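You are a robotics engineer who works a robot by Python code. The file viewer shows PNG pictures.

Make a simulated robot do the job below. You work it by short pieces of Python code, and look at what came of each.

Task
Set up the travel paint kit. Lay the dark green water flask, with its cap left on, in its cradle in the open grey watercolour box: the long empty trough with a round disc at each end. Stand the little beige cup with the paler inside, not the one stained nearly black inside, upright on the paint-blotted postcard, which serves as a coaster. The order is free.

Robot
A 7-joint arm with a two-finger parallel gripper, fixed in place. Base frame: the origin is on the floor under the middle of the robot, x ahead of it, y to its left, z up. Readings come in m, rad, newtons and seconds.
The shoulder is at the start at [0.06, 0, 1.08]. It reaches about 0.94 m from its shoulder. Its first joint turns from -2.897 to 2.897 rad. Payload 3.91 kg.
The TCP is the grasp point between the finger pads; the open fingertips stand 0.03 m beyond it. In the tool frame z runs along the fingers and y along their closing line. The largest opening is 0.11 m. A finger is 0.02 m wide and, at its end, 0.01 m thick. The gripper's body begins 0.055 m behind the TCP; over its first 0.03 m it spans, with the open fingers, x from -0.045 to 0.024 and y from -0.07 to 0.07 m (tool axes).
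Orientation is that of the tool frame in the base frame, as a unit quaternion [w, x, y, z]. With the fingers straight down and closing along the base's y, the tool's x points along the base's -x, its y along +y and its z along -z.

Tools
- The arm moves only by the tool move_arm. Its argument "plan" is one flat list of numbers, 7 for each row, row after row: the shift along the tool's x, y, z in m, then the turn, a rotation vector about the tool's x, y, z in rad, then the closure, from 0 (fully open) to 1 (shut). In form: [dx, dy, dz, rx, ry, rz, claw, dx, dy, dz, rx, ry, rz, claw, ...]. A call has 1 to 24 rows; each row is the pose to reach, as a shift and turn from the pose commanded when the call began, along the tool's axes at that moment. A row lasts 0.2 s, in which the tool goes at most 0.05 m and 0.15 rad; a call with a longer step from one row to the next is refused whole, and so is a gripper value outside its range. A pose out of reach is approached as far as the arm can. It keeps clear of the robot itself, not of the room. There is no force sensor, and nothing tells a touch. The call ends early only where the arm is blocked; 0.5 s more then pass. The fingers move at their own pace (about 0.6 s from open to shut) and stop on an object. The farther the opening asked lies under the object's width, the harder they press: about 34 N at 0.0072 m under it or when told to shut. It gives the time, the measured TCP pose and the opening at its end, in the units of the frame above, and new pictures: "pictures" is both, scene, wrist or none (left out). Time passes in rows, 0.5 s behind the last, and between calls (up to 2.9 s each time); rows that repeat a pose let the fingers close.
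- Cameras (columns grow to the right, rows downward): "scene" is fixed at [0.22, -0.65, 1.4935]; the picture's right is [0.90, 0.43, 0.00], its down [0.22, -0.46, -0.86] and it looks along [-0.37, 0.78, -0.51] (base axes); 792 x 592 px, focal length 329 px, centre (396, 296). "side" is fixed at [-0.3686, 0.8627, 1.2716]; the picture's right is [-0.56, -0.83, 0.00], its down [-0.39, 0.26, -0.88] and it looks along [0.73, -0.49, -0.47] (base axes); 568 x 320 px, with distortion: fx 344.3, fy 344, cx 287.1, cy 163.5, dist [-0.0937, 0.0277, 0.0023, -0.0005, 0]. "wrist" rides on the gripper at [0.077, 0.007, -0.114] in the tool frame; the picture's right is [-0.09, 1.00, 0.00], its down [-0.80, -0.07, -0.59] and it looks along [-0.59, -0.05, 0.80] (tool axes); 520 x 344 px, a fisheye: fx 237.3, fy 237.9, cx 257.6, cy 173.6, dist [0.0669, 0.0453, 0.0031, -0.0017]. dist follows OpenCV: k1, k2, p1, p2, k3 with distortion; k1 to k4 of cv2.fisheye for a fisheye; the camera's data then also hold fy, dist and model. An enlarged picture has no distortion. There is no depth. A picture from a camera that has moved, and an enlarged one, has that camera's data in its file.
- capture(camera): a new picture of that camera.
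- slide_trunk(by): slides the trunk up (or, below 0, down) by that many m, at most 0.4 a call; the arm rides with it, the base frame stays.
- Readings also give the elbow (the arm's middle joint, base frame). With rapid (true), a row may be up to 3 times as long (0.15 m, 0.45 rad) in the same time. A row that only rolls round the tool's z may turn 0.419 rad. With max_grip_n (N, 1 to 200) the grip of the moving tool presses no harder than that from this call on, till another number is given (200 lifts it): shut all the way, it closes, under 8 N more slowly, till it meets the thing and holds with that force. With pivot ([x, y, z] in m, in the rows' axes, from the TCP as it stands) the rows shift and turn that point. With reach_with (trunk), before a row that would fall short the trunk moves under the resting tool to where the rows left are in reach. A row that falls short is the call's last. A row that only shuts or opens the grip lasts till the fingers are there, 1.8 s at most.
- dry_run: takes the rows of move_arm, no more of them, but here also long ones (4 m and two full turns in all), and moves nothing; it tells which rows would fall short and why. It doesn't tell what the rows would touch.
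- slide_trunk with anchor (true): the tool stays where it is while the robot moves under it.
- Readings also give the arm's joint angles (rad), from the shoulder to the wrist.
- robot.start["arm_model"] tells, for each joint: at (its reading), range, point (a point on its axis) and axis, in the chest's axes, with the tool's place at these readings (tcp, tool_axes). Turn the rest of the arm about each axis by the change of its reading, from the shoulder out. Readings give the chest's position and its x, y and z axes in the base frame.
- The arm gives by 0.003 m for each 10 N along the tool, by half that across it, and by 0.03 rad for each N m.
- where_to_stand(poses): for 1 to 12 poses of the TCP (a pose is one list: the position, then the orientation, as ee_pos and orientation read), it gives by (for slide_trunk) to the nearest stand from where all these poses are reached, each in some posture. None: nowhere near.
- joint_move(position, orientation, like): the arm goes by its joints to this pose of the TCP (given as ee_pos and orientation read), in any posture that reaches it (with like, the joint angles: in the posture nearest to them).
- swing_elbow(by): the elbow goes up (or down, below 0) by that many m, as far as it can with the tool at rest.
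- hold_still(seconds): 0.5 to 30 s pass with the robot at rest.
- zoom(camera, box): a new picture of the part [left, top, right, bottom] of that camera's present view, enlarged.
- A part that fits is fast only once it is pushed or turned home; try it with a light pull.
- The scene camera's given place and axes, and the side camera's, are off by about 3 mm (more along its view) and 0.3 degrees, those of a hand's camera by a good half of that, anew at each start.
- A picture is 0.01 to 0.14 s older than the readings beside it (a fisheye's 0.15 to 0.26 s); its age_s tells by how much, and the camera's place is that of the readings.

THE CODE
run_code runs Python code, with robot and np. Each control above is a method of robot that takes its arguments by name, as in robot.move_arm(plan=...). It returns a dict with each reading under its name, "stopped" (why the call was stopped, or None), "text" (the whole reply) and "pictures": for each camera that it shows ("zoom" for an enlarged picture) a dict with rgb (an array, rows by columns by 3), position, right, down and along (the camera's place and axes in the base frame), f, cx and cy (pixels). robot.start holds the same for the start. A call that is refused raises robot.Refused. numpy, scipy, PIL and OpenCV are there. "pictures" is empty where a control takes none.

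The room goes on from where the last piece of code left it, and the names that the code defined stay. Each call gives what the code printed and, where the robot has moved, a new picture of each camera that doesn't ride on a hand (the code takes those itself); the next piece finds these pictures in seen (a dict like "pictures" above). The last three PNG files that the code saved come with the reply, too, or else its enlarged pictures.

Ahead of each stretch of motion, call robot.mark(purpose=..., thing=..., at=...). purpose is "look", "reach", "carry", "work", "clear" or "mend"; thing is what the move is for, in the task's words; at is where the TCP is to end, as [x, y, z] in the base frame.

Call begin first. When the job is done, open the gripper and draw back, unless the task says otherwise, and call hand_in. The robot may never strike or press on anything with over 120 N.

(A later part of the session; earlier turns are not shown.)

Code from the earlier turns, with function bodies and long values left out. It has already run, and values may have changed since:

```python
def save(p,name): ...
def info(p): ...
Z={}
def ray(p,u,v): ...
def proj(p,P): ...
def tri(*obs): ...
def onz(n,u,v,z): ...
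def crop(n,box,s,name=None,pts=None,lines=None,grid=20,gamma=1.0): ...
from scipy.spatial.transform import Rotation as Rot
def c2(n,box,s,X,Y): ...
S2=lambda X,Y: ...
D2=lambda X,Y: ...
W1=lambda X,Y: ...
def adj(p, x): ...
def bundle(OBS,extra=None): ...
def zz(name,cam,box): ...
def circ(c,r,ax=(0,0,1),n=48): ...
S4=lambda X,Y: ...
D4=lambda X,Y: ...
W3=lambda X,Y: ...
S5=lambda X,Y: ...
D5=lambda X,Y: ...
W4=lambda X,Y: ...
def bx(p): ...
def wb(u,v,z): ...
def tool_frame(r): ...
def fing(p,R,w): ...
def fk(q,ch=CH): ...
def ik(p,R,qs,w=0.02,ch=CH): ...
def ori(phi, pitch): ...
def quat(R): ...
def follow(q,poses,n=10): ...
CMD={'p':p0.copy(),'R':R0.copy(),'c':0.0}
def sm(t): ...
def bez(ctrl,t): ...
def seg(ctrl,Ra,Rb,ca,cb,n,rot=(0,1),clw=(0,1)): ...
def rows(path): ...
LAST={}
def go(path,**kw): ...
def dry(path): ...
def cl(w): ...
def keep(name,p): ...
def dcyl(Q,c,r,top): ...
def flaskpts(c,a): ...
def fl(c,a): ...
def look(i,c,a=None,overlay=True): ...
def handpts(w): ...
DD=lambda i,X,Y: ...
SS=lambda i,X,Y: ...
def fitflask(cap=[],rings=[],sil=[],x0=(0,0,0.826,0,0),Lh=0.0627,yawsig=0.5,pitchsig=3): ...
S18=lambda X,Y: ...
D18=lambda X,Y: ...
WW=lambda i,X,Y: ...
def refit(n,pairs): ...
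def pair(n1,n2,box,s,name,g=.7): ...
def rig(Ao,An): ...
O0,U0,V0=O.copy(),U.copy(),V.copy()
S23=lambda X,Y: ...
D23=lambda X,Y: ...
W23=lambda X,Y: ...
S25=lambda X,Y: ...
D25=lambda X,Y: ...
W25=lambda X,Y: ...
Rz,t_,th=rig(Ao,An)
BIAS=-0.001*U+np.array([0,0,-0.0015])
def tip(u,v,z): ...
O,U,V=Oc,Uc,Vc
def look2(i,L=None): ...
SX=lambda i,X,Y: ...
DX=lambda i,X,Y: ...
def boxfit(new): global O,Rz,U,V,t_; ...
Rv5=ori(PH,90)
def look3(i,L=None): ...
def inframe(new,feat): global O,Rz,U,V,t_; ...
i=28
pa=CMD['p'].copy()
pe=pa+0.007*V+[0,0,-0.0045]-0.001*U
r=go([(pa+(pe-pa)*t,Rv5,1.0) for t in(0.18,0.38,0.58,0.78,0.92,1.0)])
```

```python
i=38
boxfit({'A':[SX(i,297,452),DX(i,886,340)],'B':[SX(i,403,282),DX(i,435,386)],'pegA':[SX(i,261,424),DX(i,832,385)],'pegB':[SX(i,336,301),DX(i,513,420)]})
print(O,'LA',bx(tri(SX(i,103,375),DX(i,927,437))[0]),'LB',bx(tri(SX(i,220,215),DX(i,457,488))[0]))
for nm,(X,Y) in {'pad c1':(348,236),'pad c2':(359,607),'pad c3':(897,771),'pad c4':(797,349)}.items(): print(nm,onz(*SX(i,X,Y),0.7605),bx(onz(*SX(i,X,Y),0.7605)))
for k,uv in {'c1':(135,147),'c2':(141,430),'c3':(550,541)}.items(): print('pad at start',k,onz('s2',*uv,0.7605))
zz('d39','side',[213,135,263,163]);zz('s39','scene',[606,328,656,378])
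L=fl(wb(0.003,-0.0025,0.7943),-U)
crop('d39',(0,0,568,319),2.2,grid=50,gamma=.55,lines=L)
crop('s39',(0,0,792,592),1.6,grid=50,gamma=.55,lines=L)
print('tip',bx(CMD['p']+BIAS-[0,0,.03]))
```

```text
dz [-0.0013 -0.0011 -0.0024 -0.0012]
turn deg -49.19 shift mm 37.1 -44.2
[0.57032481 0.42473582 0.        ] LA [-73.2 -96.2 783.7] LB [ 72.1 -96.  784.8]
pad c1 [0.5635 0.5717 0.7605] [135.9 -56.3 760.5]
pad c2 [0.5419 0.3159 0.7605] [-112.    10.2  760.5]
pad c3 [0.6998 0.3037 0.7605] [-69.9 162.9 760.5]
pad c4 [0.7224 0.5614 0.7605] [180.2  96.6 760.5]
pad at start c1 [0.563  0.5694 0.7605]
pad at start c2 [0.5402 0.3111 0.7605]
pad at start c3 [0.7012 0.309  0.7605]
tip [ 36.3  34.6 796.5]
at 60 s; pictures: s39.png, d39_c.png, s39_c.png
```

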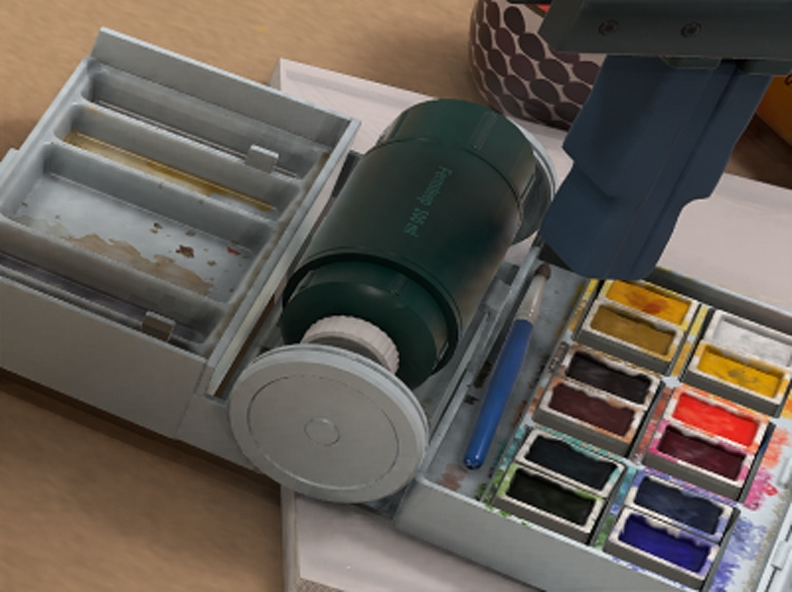

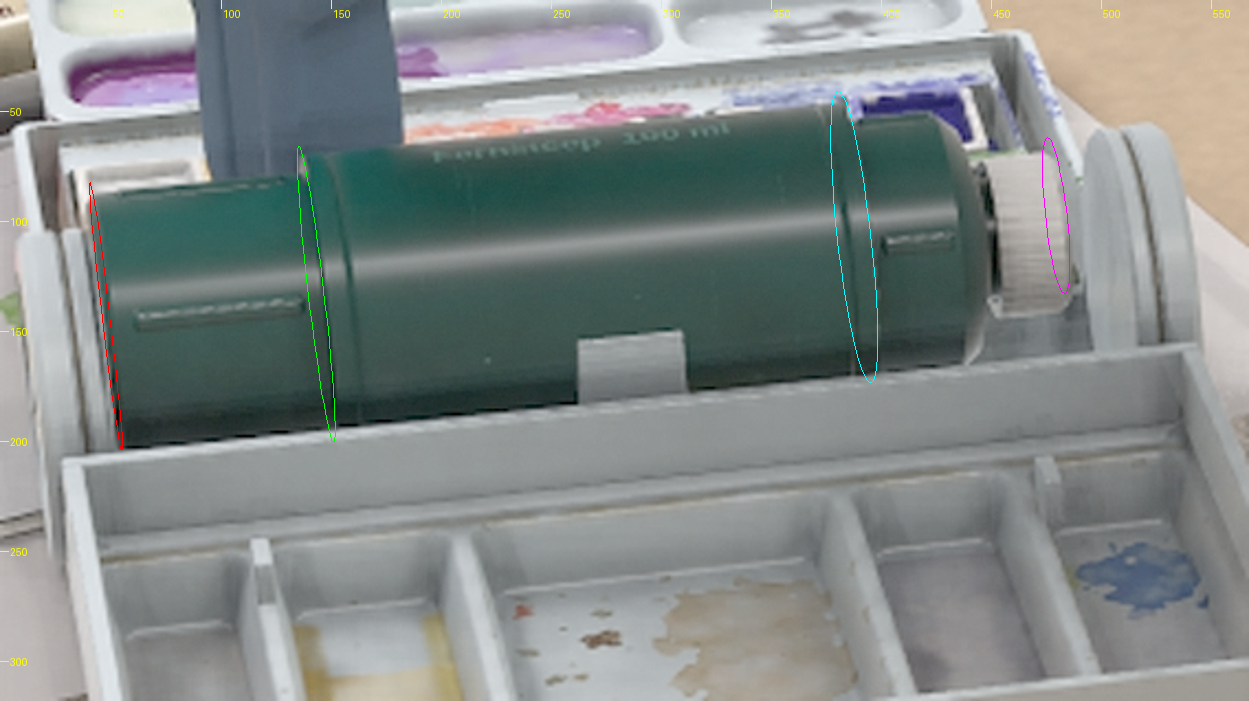

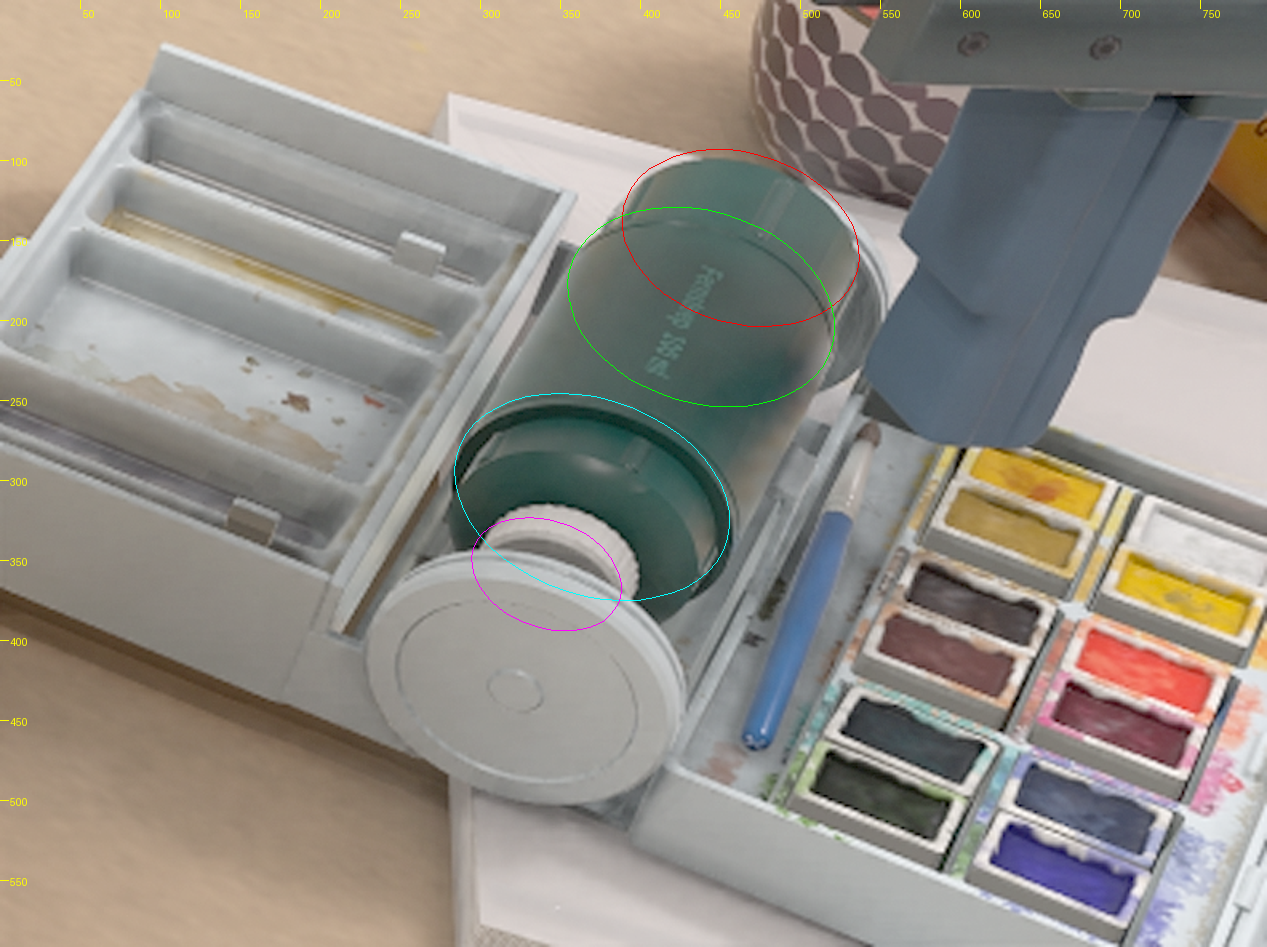

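```python
i=39
sil=[DX(i,450,142),DX(i,750,113),SX(i,525,345),SX(i,545,305),SX(i,790,440),SX(i,760,500)]
c,a=fitflask(sil=sil,rings=[(DX(i,98,200),-.0622,.0172),(DX(i,120,440),-.0622,.0172),(SX(i,720,159),-.0617,.0172),(SX(i,540,405),.0355,.0195),(DX(i,1058,160),.0622,.0105),(DX(i,1075,305),.0622,.0105)],x0=(0.002,-0.002,0.793,0,0),yawsig=1,pitchsig=2)
for k,o in {'A':[SX(i,333,578),DX(i,1193,345)],'B':[SX(i,576,192),DX(i,65,460)],'PA':[SX(38,686,633),DX(38,818,217)],'PB':[SX(38,760,437),DX(38,417,254)]}.items(): print(k,bx(tri(*o)[0]),tri(*o)[1])
for k,(n,u,v,z) in {'candle':('s2',320,112,0.795),'bottle cap':('s2',505,222,0.765),'bottle body':('s2',460,195,0.767),'marker end':('s2',685,512,0.758)}.items(): print(k,onz(n,u,v,z))
fcN,faN=c,a
TH=np.radians(5);EE=0.007
PHn=np.degrees(np.arctan2(-U[1],-U[0]))
Rh=Rot.from_rotvec(U*TH).as_matrix()@ori(PHn,90);print('tool z . V',Rh[:,2]@V)
gp=fcN-faN*(0.023-(fcN-O)@U)
BIAS=np.array([0.0005,-0.0005,-0.0012])
pgr=gp-(0.03-EE)*Rh[:,2]-BIAS;print(bx(gp),pgr)
# the way back: one turn about the fixed point of the box's displacement
Ogoal=O0-0.005*V0;dth=np.arctan2(U0[1],U0[0])-np.arctan2(U[1],U[0]);Rb=Rot.from_rotvec([0,0,dth]).as_matrix()
piv=np.r_[np.linalg.solve(np.eye(2)-Rb[:2,:2],(Ogoal-Rb@O)[:2]),0];print('turn',np.degrees(dth),'pivot',piv,bx(piv))
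corners=np.array([wb(u,v,0) for u in(-.077,.077) for v in(-.096,0,.095,.165)])
for t in(0,.25,.5,.75,1):
    Q=(corners-piv)@Rot.from_rotvec([0,0,dth*t]).as_matrix().T+piv;print(t,Q[:,:2].round(3).tolist())
pend=Rb@(pgr-piv)+piv;print(pend,ik(pend,Rb@Rh,np.array(r['joint angles'])))
```

```text
centre [  2.4  -2.1 792.6] yaw/pitch deg [ 0.09 -0.77] cap [-60.3  -2.  791.8] bottom [ 65.1  -2.2 793.5] res [ 0.3  0.7  0.2  0.4  0.4  0.9 -0.3 -0.1 -0.1  0.4  0.4  0.6  0.  -0.2]
A [-73.1 -28.3 785.7] [0.1, 0.1]
B [ 73.5 -27.6 786.5] [0.0, 0.0]
PA [-70.6  96.2 778.1] [0.6, 0.6]
PB [ 72.2  94.8 779.4] [0.1, 0.1]
candle [0.6449 0.5931 0.795 ]
bottle cap [0.7364 0.5695 0.765 ]
bottle body [0.7182 0.584  0.767 ]
marker end [0.7644 0.3601 0.758 ]
tool z . V -0.08715574274765817
[ 23.   -2.1 792.9] [0.57749936 0.44691612 0.81701976]
turn 49.189518387661764 pivot [0.61078835 0.47540221 0.        ] [61.4 20.9  0. ]
0 [[0.454, 0.385], [0.544, 0.352], [0.634, 0.32], [0.699, 0.296], [0.506, 0.53], [0.596, 0.497], [0.686, 0.465], [0.752, 0.441]]
0.25 [[0.477, 0.354], [0.572, 0.341], [0.666, 0.328], [0.735, 0.319], [0.497, 0.506], [0.592, 0.494], [0.686, 0.481], [0.756, 0.472]]
0.5 [[0.506, 0.328], [0.601, 0.336], [0.696, 0.344], [0.766, 0.349], [0.493, 0.481], [0.589, 0.489], [0.683, 0.497], [0.753, 0.503]]
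0.75 [[0.54, 0.309], [0.631, 0.337], [0.722, 0.365], [0.789, 0.385], [0.494, 0.456], [0.586, 0.484], [0.677, 0.512], [0.744, 0.533]]
1 [[0.577, 0.298], [0.66, 0.345], [0.743, 0.391], [0.804, 0.425], [0.501, 0.432], [0.585, 0.479], [0.668, 0.525], [0.729, 0.56]]
[0.61059245 0.43158925 0.81701976] (array([-0.55541895,  1.3836384 ,  0.37840874,  0.60513182, -0.37656984,
        1.27995955, -1.30747317]), np.float64(0.00010525862250917771))
at 60 s; pictures: none, as the robot has not moved
```

```python
import inspect
print(CMD)
print('pgr',pgr,'piv',piv,'dth',dth,'pend',pend)
print('Rh',Rh)
print('Rv5',Rv5)
print('O',O,'U',U,'V',V,'O0',O0,'U0',U0,'V0',V0)
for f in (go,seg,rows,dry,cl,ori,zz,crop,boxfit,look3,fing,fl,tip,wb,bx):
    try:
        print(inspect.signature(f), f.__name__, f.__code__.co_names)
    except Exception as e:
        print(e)
a=robot.zoom(camera='scene',box=[580,305,730,417])
b=robot.zoom(camera='side',box=[180,115,290,185])
```

```text
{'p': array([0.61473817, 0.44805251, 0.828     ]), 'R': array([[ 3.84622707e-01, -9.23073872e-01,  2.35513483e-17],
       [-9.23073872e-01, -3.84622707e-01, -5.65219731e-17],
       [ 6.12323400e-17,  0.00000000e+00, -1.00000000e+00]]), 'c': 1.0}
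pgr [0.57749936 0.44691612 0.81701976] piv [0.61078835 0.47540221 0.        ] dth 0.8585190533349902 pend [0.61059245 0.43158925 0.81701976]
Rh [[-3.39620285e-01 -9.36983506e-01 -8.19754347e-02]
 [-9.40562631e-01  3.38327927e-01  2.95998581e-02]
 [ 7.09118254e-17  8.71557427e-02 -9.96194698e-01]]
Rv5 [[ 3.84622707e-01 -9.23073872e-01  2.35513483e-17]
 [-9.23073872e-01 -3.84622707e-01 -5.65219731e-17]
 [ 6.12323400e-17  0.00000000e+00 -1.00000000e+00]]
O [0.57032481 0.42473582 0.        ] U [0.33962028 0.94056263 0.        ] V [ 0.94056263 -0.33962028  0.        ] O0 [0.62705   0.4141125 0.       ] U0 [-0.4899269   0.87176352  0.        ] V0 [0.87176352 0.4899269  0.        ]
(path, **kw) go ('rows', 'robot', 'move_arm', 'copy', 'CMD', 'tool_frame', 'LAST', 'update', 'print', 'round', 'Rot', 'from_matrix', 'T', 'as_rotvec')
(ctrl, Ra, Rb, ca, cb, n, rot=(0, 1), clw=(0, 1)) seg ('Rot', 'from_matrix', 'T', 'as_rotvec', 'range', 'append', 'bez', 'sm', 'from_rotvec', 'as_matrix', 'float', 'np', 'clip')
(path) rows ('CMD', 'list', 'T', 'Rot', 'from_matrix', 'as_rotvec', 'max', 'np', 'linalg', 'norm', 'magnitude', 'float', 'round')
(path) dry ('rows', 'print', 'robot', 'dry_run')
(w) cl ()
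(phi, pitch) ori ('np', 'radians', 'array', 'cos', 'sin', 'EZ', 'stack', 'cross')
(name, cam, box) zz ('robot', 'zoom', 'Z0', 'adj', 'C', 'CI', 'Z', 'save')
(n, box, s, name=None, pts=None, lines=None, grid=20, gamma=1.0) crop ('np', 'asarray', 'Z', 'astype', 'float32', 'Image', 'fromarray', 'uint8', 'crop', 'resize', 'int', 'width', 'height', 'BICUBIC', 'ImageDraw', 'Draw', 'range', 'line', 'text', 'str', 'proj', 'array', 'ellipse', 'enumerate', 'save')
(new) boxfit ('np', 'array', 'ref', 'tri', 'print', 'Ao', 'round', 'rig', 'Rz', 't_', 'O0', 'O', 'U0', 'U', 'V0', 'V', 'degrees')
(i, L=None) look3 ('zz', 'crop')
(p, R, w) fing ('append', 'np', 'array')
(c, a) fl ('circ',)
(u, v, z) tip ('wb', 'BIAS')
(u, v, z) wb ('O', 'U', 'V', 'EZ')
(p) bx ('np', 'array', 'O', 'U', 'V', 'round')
at 60 s; pictures: 158_zoom.png, 159_zoom.png
```

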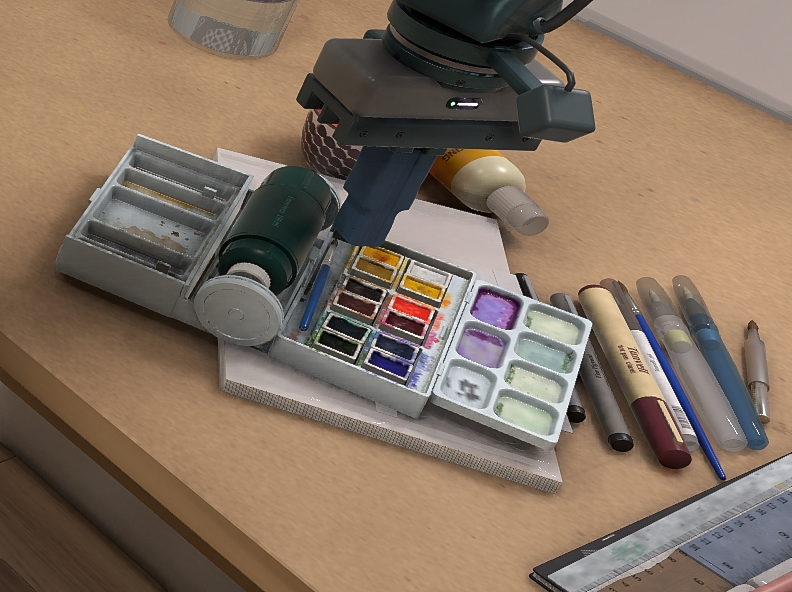

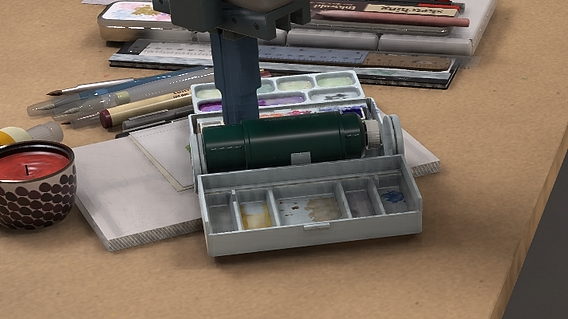

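```python
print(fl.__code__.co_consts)
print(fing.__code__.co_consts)
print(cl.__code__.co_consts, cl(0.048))
print('fcN',fcN,bx(fcN),'faN',faN)
print('pgr in box',bx(pgr))
for w in (0.048,0.040):
    for s in (1,-1):
        for t in (0,0.01):
            p=pgr-BIAS*0+Rh[:,2]*0.03+Rh[:,1]*s*(w/2+t)
            print(w,s,t,bx(p))
print(LAST.keys())
```

```text
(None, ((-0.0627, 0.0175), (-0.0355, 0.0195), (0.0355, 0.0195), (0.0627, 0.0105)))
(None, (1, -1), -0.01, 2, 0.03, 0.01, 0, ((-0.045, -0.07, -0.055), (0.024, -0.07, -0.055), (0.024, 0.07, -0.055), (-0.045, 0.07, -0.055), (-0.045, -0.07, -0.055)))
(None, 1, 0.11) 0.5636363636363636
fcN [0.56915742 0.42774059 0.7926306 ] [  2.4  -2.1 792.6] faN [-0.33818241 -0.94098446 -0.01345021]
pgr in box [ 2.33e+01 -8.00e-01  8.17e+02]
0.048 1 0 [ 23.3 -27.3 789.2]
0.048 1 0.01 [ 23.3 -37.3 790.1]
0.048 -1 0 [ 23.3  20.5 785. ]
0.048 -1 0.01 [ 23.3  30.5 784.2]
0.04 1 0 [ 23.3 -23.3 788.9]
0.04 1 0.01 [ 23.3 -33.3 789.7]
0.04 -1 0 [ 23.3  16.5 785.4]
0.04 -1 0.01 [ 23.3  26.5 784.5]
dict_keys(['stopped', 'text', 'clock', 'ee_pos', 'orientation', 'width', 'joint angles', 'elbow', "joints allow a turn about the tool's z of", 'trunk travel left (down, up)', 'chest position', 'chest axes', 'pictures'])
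at 60 s; pictures: none, as the robot has not moved
```

```python
pg=pgr+np.array([0,0,0.0004])
robot.mark(purpose='mend',thing='grey watercolour box (turned by the press): grip the flask held in it',at=[float(x) for x in pg])
p0=CMD['p'].copy(); R0=CMD['R'].copy()
cO=cl(0.047)
up=-Rh[:,2]
path=[(p0+np.array([0,0,0.014]),R0,1.0),(p0+np.array([0,0,0.028]),R0,1.0)]
pa=p0+np.array([0,0,0.028]); pb=pg+up*0.040
path+=seg([pa,pa+np.array([0,0,0.012]),pb+up*0.012,pb],R0,Rh,1.0,cO,8,rot=(0,1),clw=(0.15,0.6))
for d in (0.028,0.017,0.009,0.003,0.0):
    path.append((pg+up*d,Rh,cO))
for p,R,c in path:
    w=0.11*(1-c)
    print(bx(p),round(c,2),[bx(p+R[:,2]*0.03+R[:,1]*s*(w/2+0.005)) for s in (1,-1)])
dry(path)
```

```text
[ 37.   33.9 842. ] 1.0 [array([ 33.6,  30.2, 812. ]), array([ 40.4,  37.5, 812. ])]
[ 37.   33.9 856. ] 1.0 [array([ 33.6,  30.2, 826. ]), array([ 40.4,  37.5, 826. ])]
[ 36.9  33.7 857.5] 1.0 [array([ 33.6,  29.8, 827.5]), array([ 40.2,  37.4, 827.5])]
[ 36.1  31.9 860.8] 0.91 [array([ 30. ,  23.2, 831. ]), array([ 42. ,  39.8, 830.7])]
[ 33.8  26.7 864.1] 0.79 [array([ 25.4,  11.2, 834.5]), array([ 41.7,  40.5, 833.6])]
[ 30.2  18.7 865.6] 0.67 [array([ 21.5,  -4.3, 836.7]), array([ 38.3,  39. , 834.6])]
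[ 26.5  10.5 864.7] 0.57 [array([ 19.7, -18.9, 836.5]), array([ 33. ,  36.4, 833.1])]
[ 24.2   5.1 861.9] 0.57 [array([ 20.8, -25.4, 834.1]), array([ 27.4,  31.1, 829.9])]
[ 23.4   3.  858.7] 0.57 [array([ 22.4, -27.9, 831.2]), array([ 24.2,  28.9, 826.5])]
[ 23.3   2.7 857.3] 0.57 [array([ 23.3, -28.3, 829.9]), array([ 23.3,  28.5, 824.9])]
[ 23.3   1.7 845.3] 0.57 [array([ 23.3, -29.4, 817.9]), array([ 23.3,  27.4, 812.9])]
[2.330e+01 7.000e-01 8.344e+02] 0.57 [array([ 23.3, -30.3, 807. ]), array([ 23.3,  26.5, 802. ])]
[ 23.3  -0.  826.4] 0.57 [array([ 23.3, -31. , 799. ]), array([ 23.3,  25.8, 794. ])]
[ 2.330e+01 -5.000e-01  8.204e+02] 0.57 [array([ 23.3, -31.5, 793. ]), array([ 23.3,  25.3, 788. ])]
[ 2.330e+01 -8.000e-01  8.174e+02] 0.57 [array([ 23.3, -31.8, 790. ]), array([ 23.3,  25. , 785. ])]
max step [0.014 0.137]
every row is in reach
at 60 s; pictures: scene, side
```

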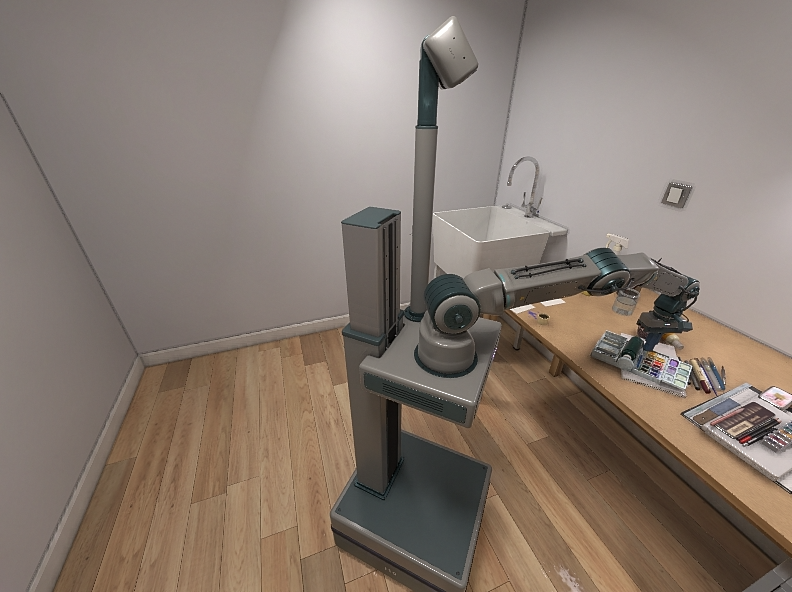

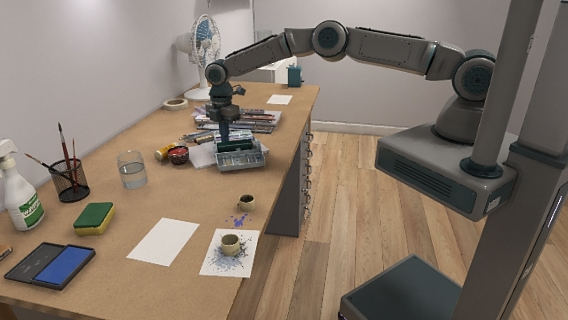

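```python
r=go(path,max_grip_n=20)
zz('s90','scene',[580,305,730,417]); zz('d90','side',[180,115,290,185])
w=robot.capture(camera='wrist')
from PIL import Image
Image.fromarray(w['pictures']['wrist']['rgb']).resize((1040,688),Image.BICUBIC).save('w90.png')
print(bx(np.array(r['ee_pos'])),r['width'])
```

```text
stopped None pos [0.5781 0.447  0.8167] err mm [ 0.6  0.1 -0.7] rot err [-0.0027 -0.0021 -0.0005] w 0.0469 q [-0.581, 1.262, 0.269, 0.853, -0.206, 1.093, -0.454] t 63.4
[ 2.360e+01 -2.000e-01  8.167e+02] 0.0469
at 63 s; pictures: scene, side, s90.png, d90.png, w90.png
```

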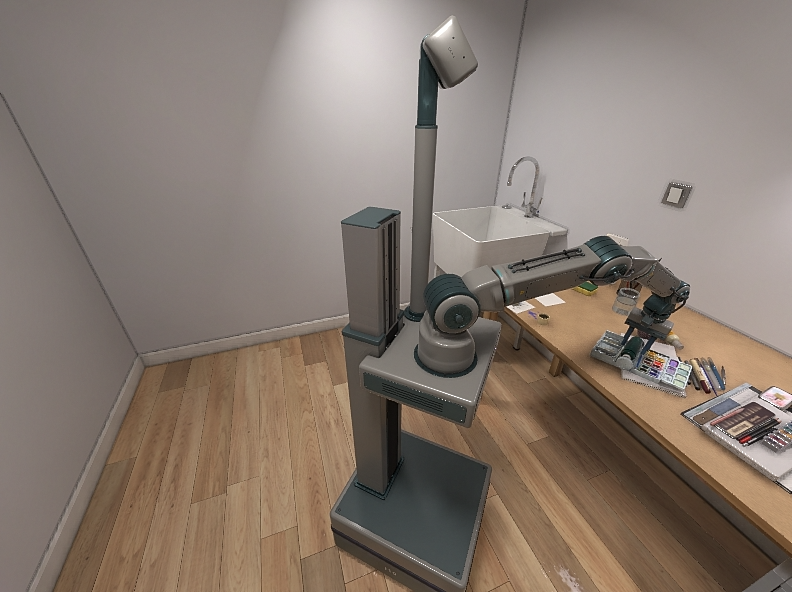

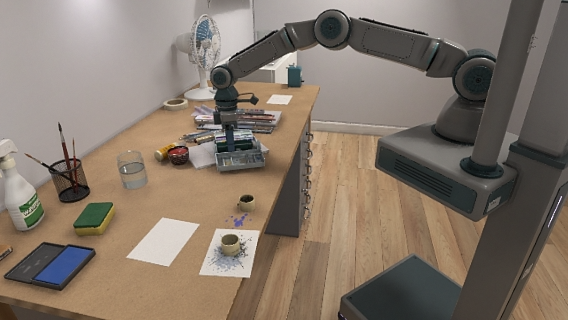

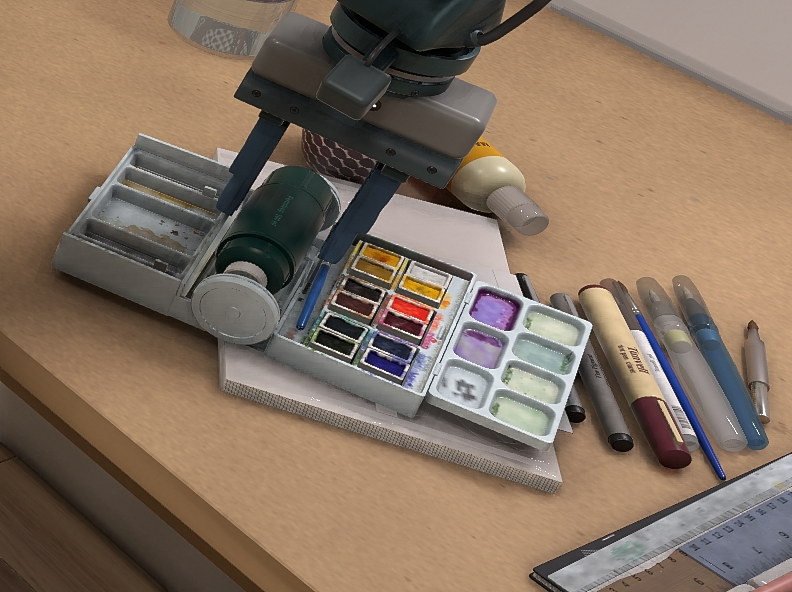

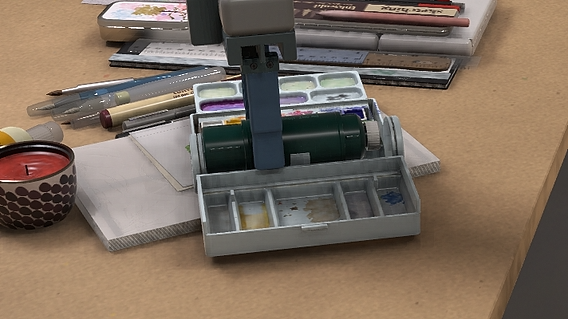

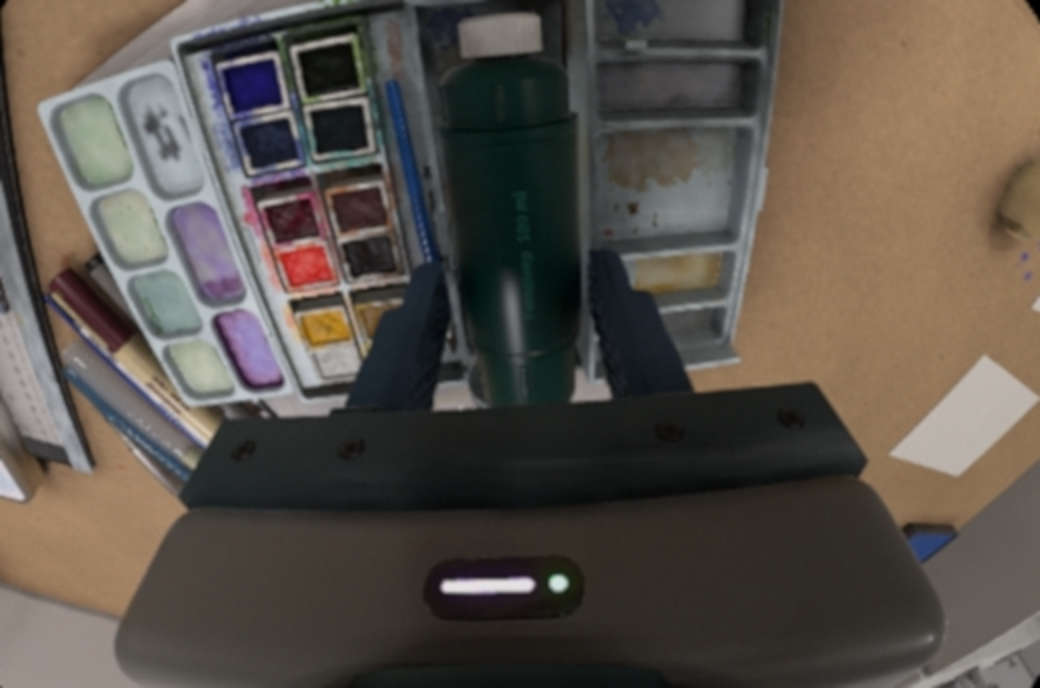

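```python
zz('s91','scene',[605,330,665,375]); zz('d91','side',[215,135,255,158])
crop('s91',[0,0,792,592],1.6,gamma=0.7,grid=1000)
crop('d91',[0,0,568,320],2.2,gamma=0.7,grid=1000)
```

```text
at 63 s; pictures: d91.png, s91_c.png, d91_c.png
```

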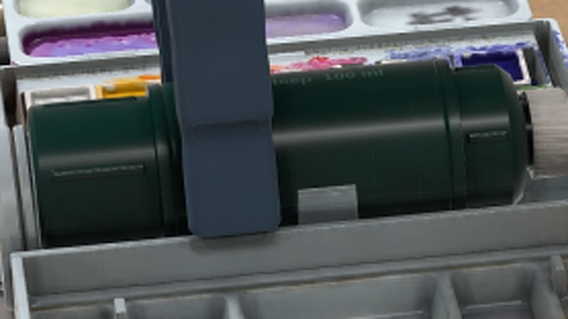

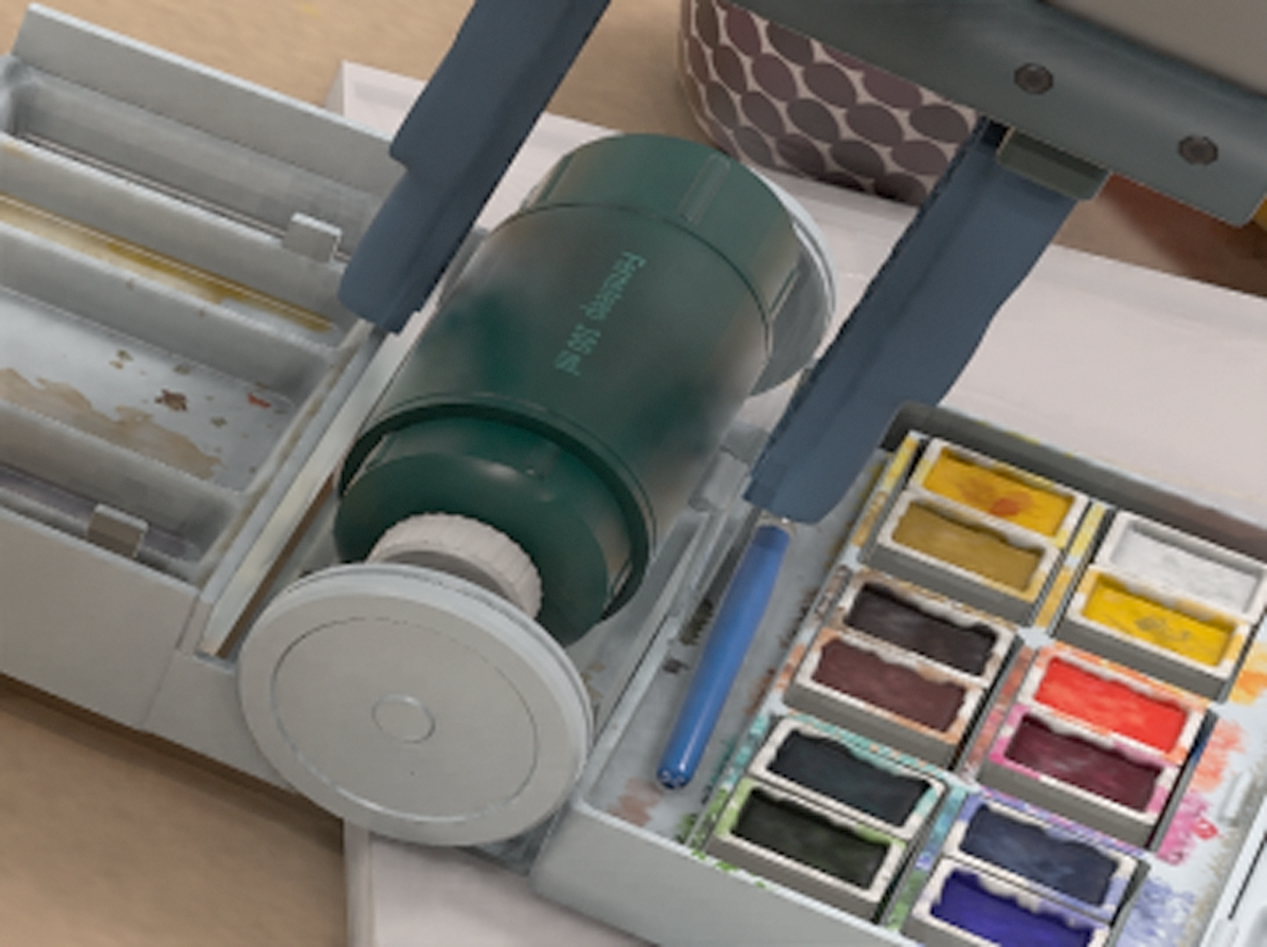

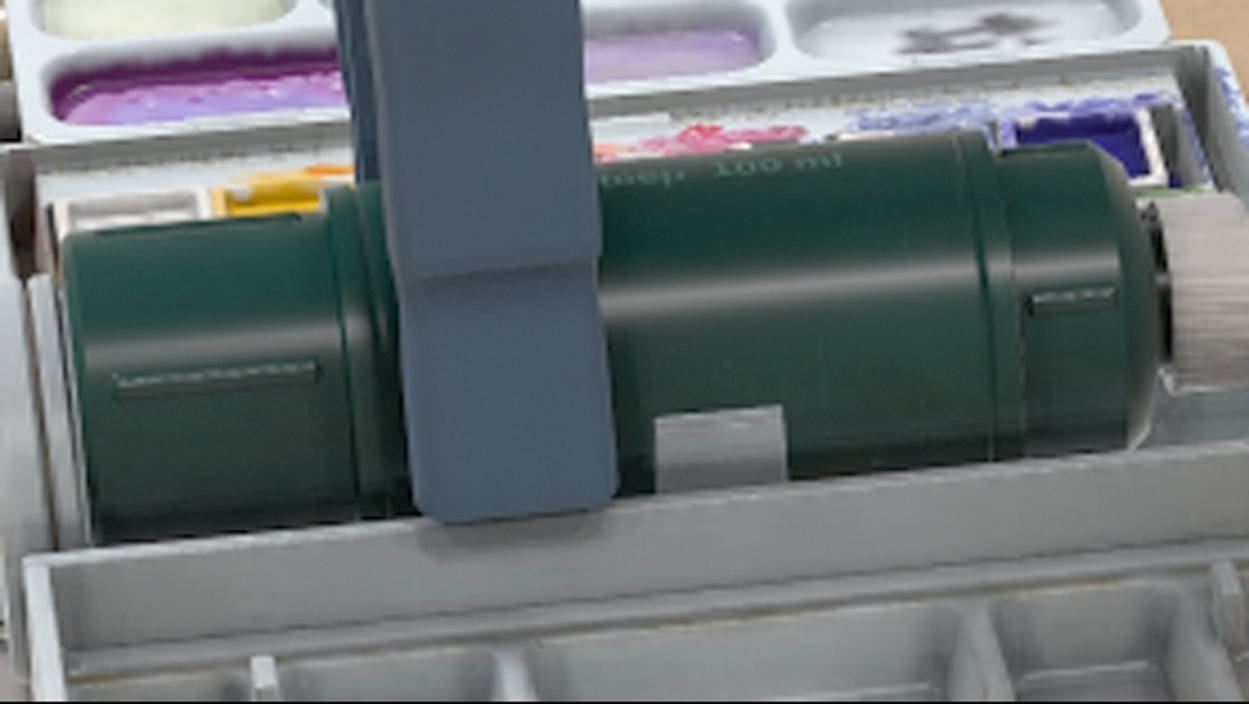

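```python
import os,time
print(os.getcwd())
fs=sorted([f for f in os.listdir('.') if f.endswith('.png')],key=lambda f:os.path.getmtime(f))
print(len(fs)); print(fs)
print(list(Z.keys()))
```

```text
/workdir/runs/start0
210
['s1.png', 'd1.png', 'w0.png', 's2.png', 'd2.png', 'w1.png', 's3.png', 'd3.png', 'w2.png', 's2_c.png', 'd2_c.png', 'w1_c.png', 's4.png', 'd4.png', 'w3.png', 's4_c.png', 'd4_c.png', 'w3_c.png', 's5.png', 'd5.png', 'w4.png', 'w4_c.png', 's6.png', 'd6.png', 'w5.png', 's6_c.png', 'd6_c.png', 'w5_c.png', 's7.png', 'd7.png', 's7_c.png', 'd7_c.png', 'w0_c.png', 'd8.png', 's8.png', 'w6_c.png', 'd8_c.png', 's8_c.png', 'w7.png', 'w7_c.png', 'w8.png', 'w9.png', 'd9.png', 's9.png', 's9_c.png', 'd9_c.png', 'w9_c.png', 'd5_c.png', 'w10.png', 'd10.png', 's10.png', 'd10_c.png', 's10_c.png', 'w11.png', 'd11.png', 's11.png', 'w11_c.png', 'd11_c.png', 's11_c.png', 'w12.png', 'd12.png', 's12.png', 'd12_c.png', 's12_c.png', 's13.png', 'd13.png', 'd13_c.png', 'w13.png', 'w13_c.png', 's13_c.png', 's14.png', 'd14.png', 'w15.png', 'd15.png', 's15.png', 'w15_c.png', 'd15_c.png', 's15_c.png', 'w16.png', 'd16.png', 's16.png', 'w16_c.png', 'd16_c.png', 's16_c.png', 'w17.png', 'd17.png', 's17.png', 'd17_c.png', 's17_c.png', 'd18.png', 's18.png', 'd18_c.png', 's18_c.png', 'w17_c.png', 'w19.png', 'd19.png', 's19.png', 'w19_c.png', 'd19_c.png', 's19_c.png', 'd20.png', 's20.png', 'cmp_d.png', 'cmp_s.png', 'w21.png', 'd21.png', 's21.png', 'w21_c.png', 'w22.png', 'd22.png', 's22.png', 'd22_c.png', 's22_c.png', 'w23.png', 'd23.png', 's23.png', 'w23_c.png', 'w22_c.png', 'd23_c.png', 's23_c.png', 'w24.png', 'd24.png', 's24.png', 'd24_c.png', 's24_c.png', 'w25.png', 'd25.png', 's25.png', 'w25_c.png', 'w24_c.png', 'd25_c.png', 's25_c.png', 'w26.png', 'd26.png', 's26.png', 'w26_c.png', 'd26_c.png',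 's26_c.png', 'd27.png', 's27.png', 'w27.png', 'd27_c.png', 's27_c.png', 'w27_c.png', 's5_c.png', 'w12_c.png', 'w10_c.png', 'd28.png', 's28.png', 'w28.png', 'w28_c.png', 'd28_c.png', 's28_c.png', 's29.png', 'd30.png', 's30.png', 'w30.png', 'd30_c.png', 's30_c.png', 'w30_c.png', 'd31.png', 's31.png', 'd32.png', 's32.png', 's31_c.png', 'd32_c.png', 's32_c.png', 'w32.png', 'w32_c.png', 's33.png', 'd34.png', 's34.png', 'w34.png', 'd34_c.png', 's34_c.png', 'w34_c.png', 'd35.png', 's35.png', 'w35.png', 'd35_c.png', 's35_c.png', 'w35_c.png', 'w36.png', 'd36.png', 's36.png', 's21_c.png', 'd21_c.png', 'd37.png', 's37.png', 'w37.png', 'd37_c.png', 's37_c.png', 'w37_c.png', 's38.png', 'd38.png', 'w38.png', 's38_c.png', 'd38_c.png', 'w38_c.png', 'd39.png', 's39.png', 'd39_c.png', 's39_c.png', 's90.png', 'd90.png', 'w90.png', 's91.png', 'd91.png', 's91_c.png', 'd91_c.png']
['s1', 'd1', 'w0', 's2', 'd2', 'w1', 's3', 'd3', 'w2', 's4', 'd4', 'w3', 's5', 'd5', 'w4', 's6', 'd6', 'w5', 's7', 'd7', 'w6', 'd8', 's8', 'w7', 'w8', 'w9', 'd9', 's9', 'w10', 'd10', 's10', 'w11', 'd11', 's11', 'w12', 'd12', 's12', 's13', 'd13', 'w13', 's14', 'd14', 'w15', 'd15', 's15', 'w16', 'd16', 's16', 'w17', 'd17', 's17', 'd18', 's18', 'w19', 'd19', 's19', 'd20', 's20', 'w21', 'd21', 's21', 'w22', 'd22', 's22', 'w23', 'd23', 's23', 'w24', 'd24', 's24', 'w25', 'd25', 's25', 'w26', 'd26', 's26', 'd27', 's27', 'w27', 'd28', 's28', 'w28', 's29', 'd30', 's30', 'w30', 'd31', 's31', 'd32', 's32', 'w32', 's33', 'd34', 's34', 'w34', 'd35', 's35', 'w35', 'w36', 'd36', 's36', 'd37', 's37', 'w37', 's38', 'd38', 'w38', 'd39', 's39', 's90', 'd90', 's91', 'd91']
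at 63 s; pictures: none, as the robot has not moved
```

View /workdir/runs/start0/s1.png

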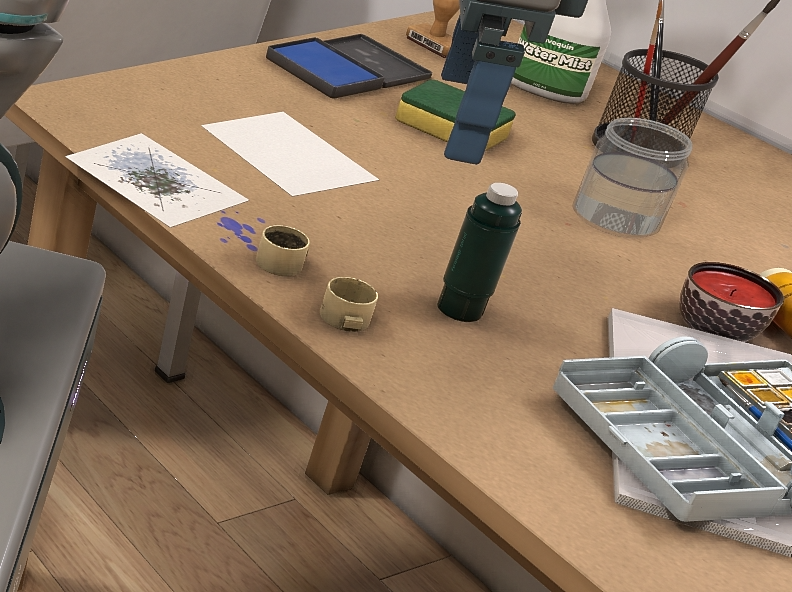

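```python
def sheet(names,out,w=792):
    ims=[Image.open(n+'.png').convert('RGB') for n in names]
    ims=[i.resize((w,int(i.height*w/i.width))) for i in ims]
    h=max(i.height for i in ims)
    S=Image.new('RGB',(w*2,h*((len(ims)+1)//2)))
    for k,i in enumerate(ims): S.paste(i,((k%2)*w,(k//2)*h))
    S.save(out)
sheet(['s1','s2','s4','s5'],'sh1.png')
sheet(['d1','d2','d4','d5','d6','d7'],'sh2.png')
sheet(['s6','s7','s8','s9'],'sh3.png')
```

```text
at 63 s; pictures: sh1.png, sh2.png, sh3.png
```

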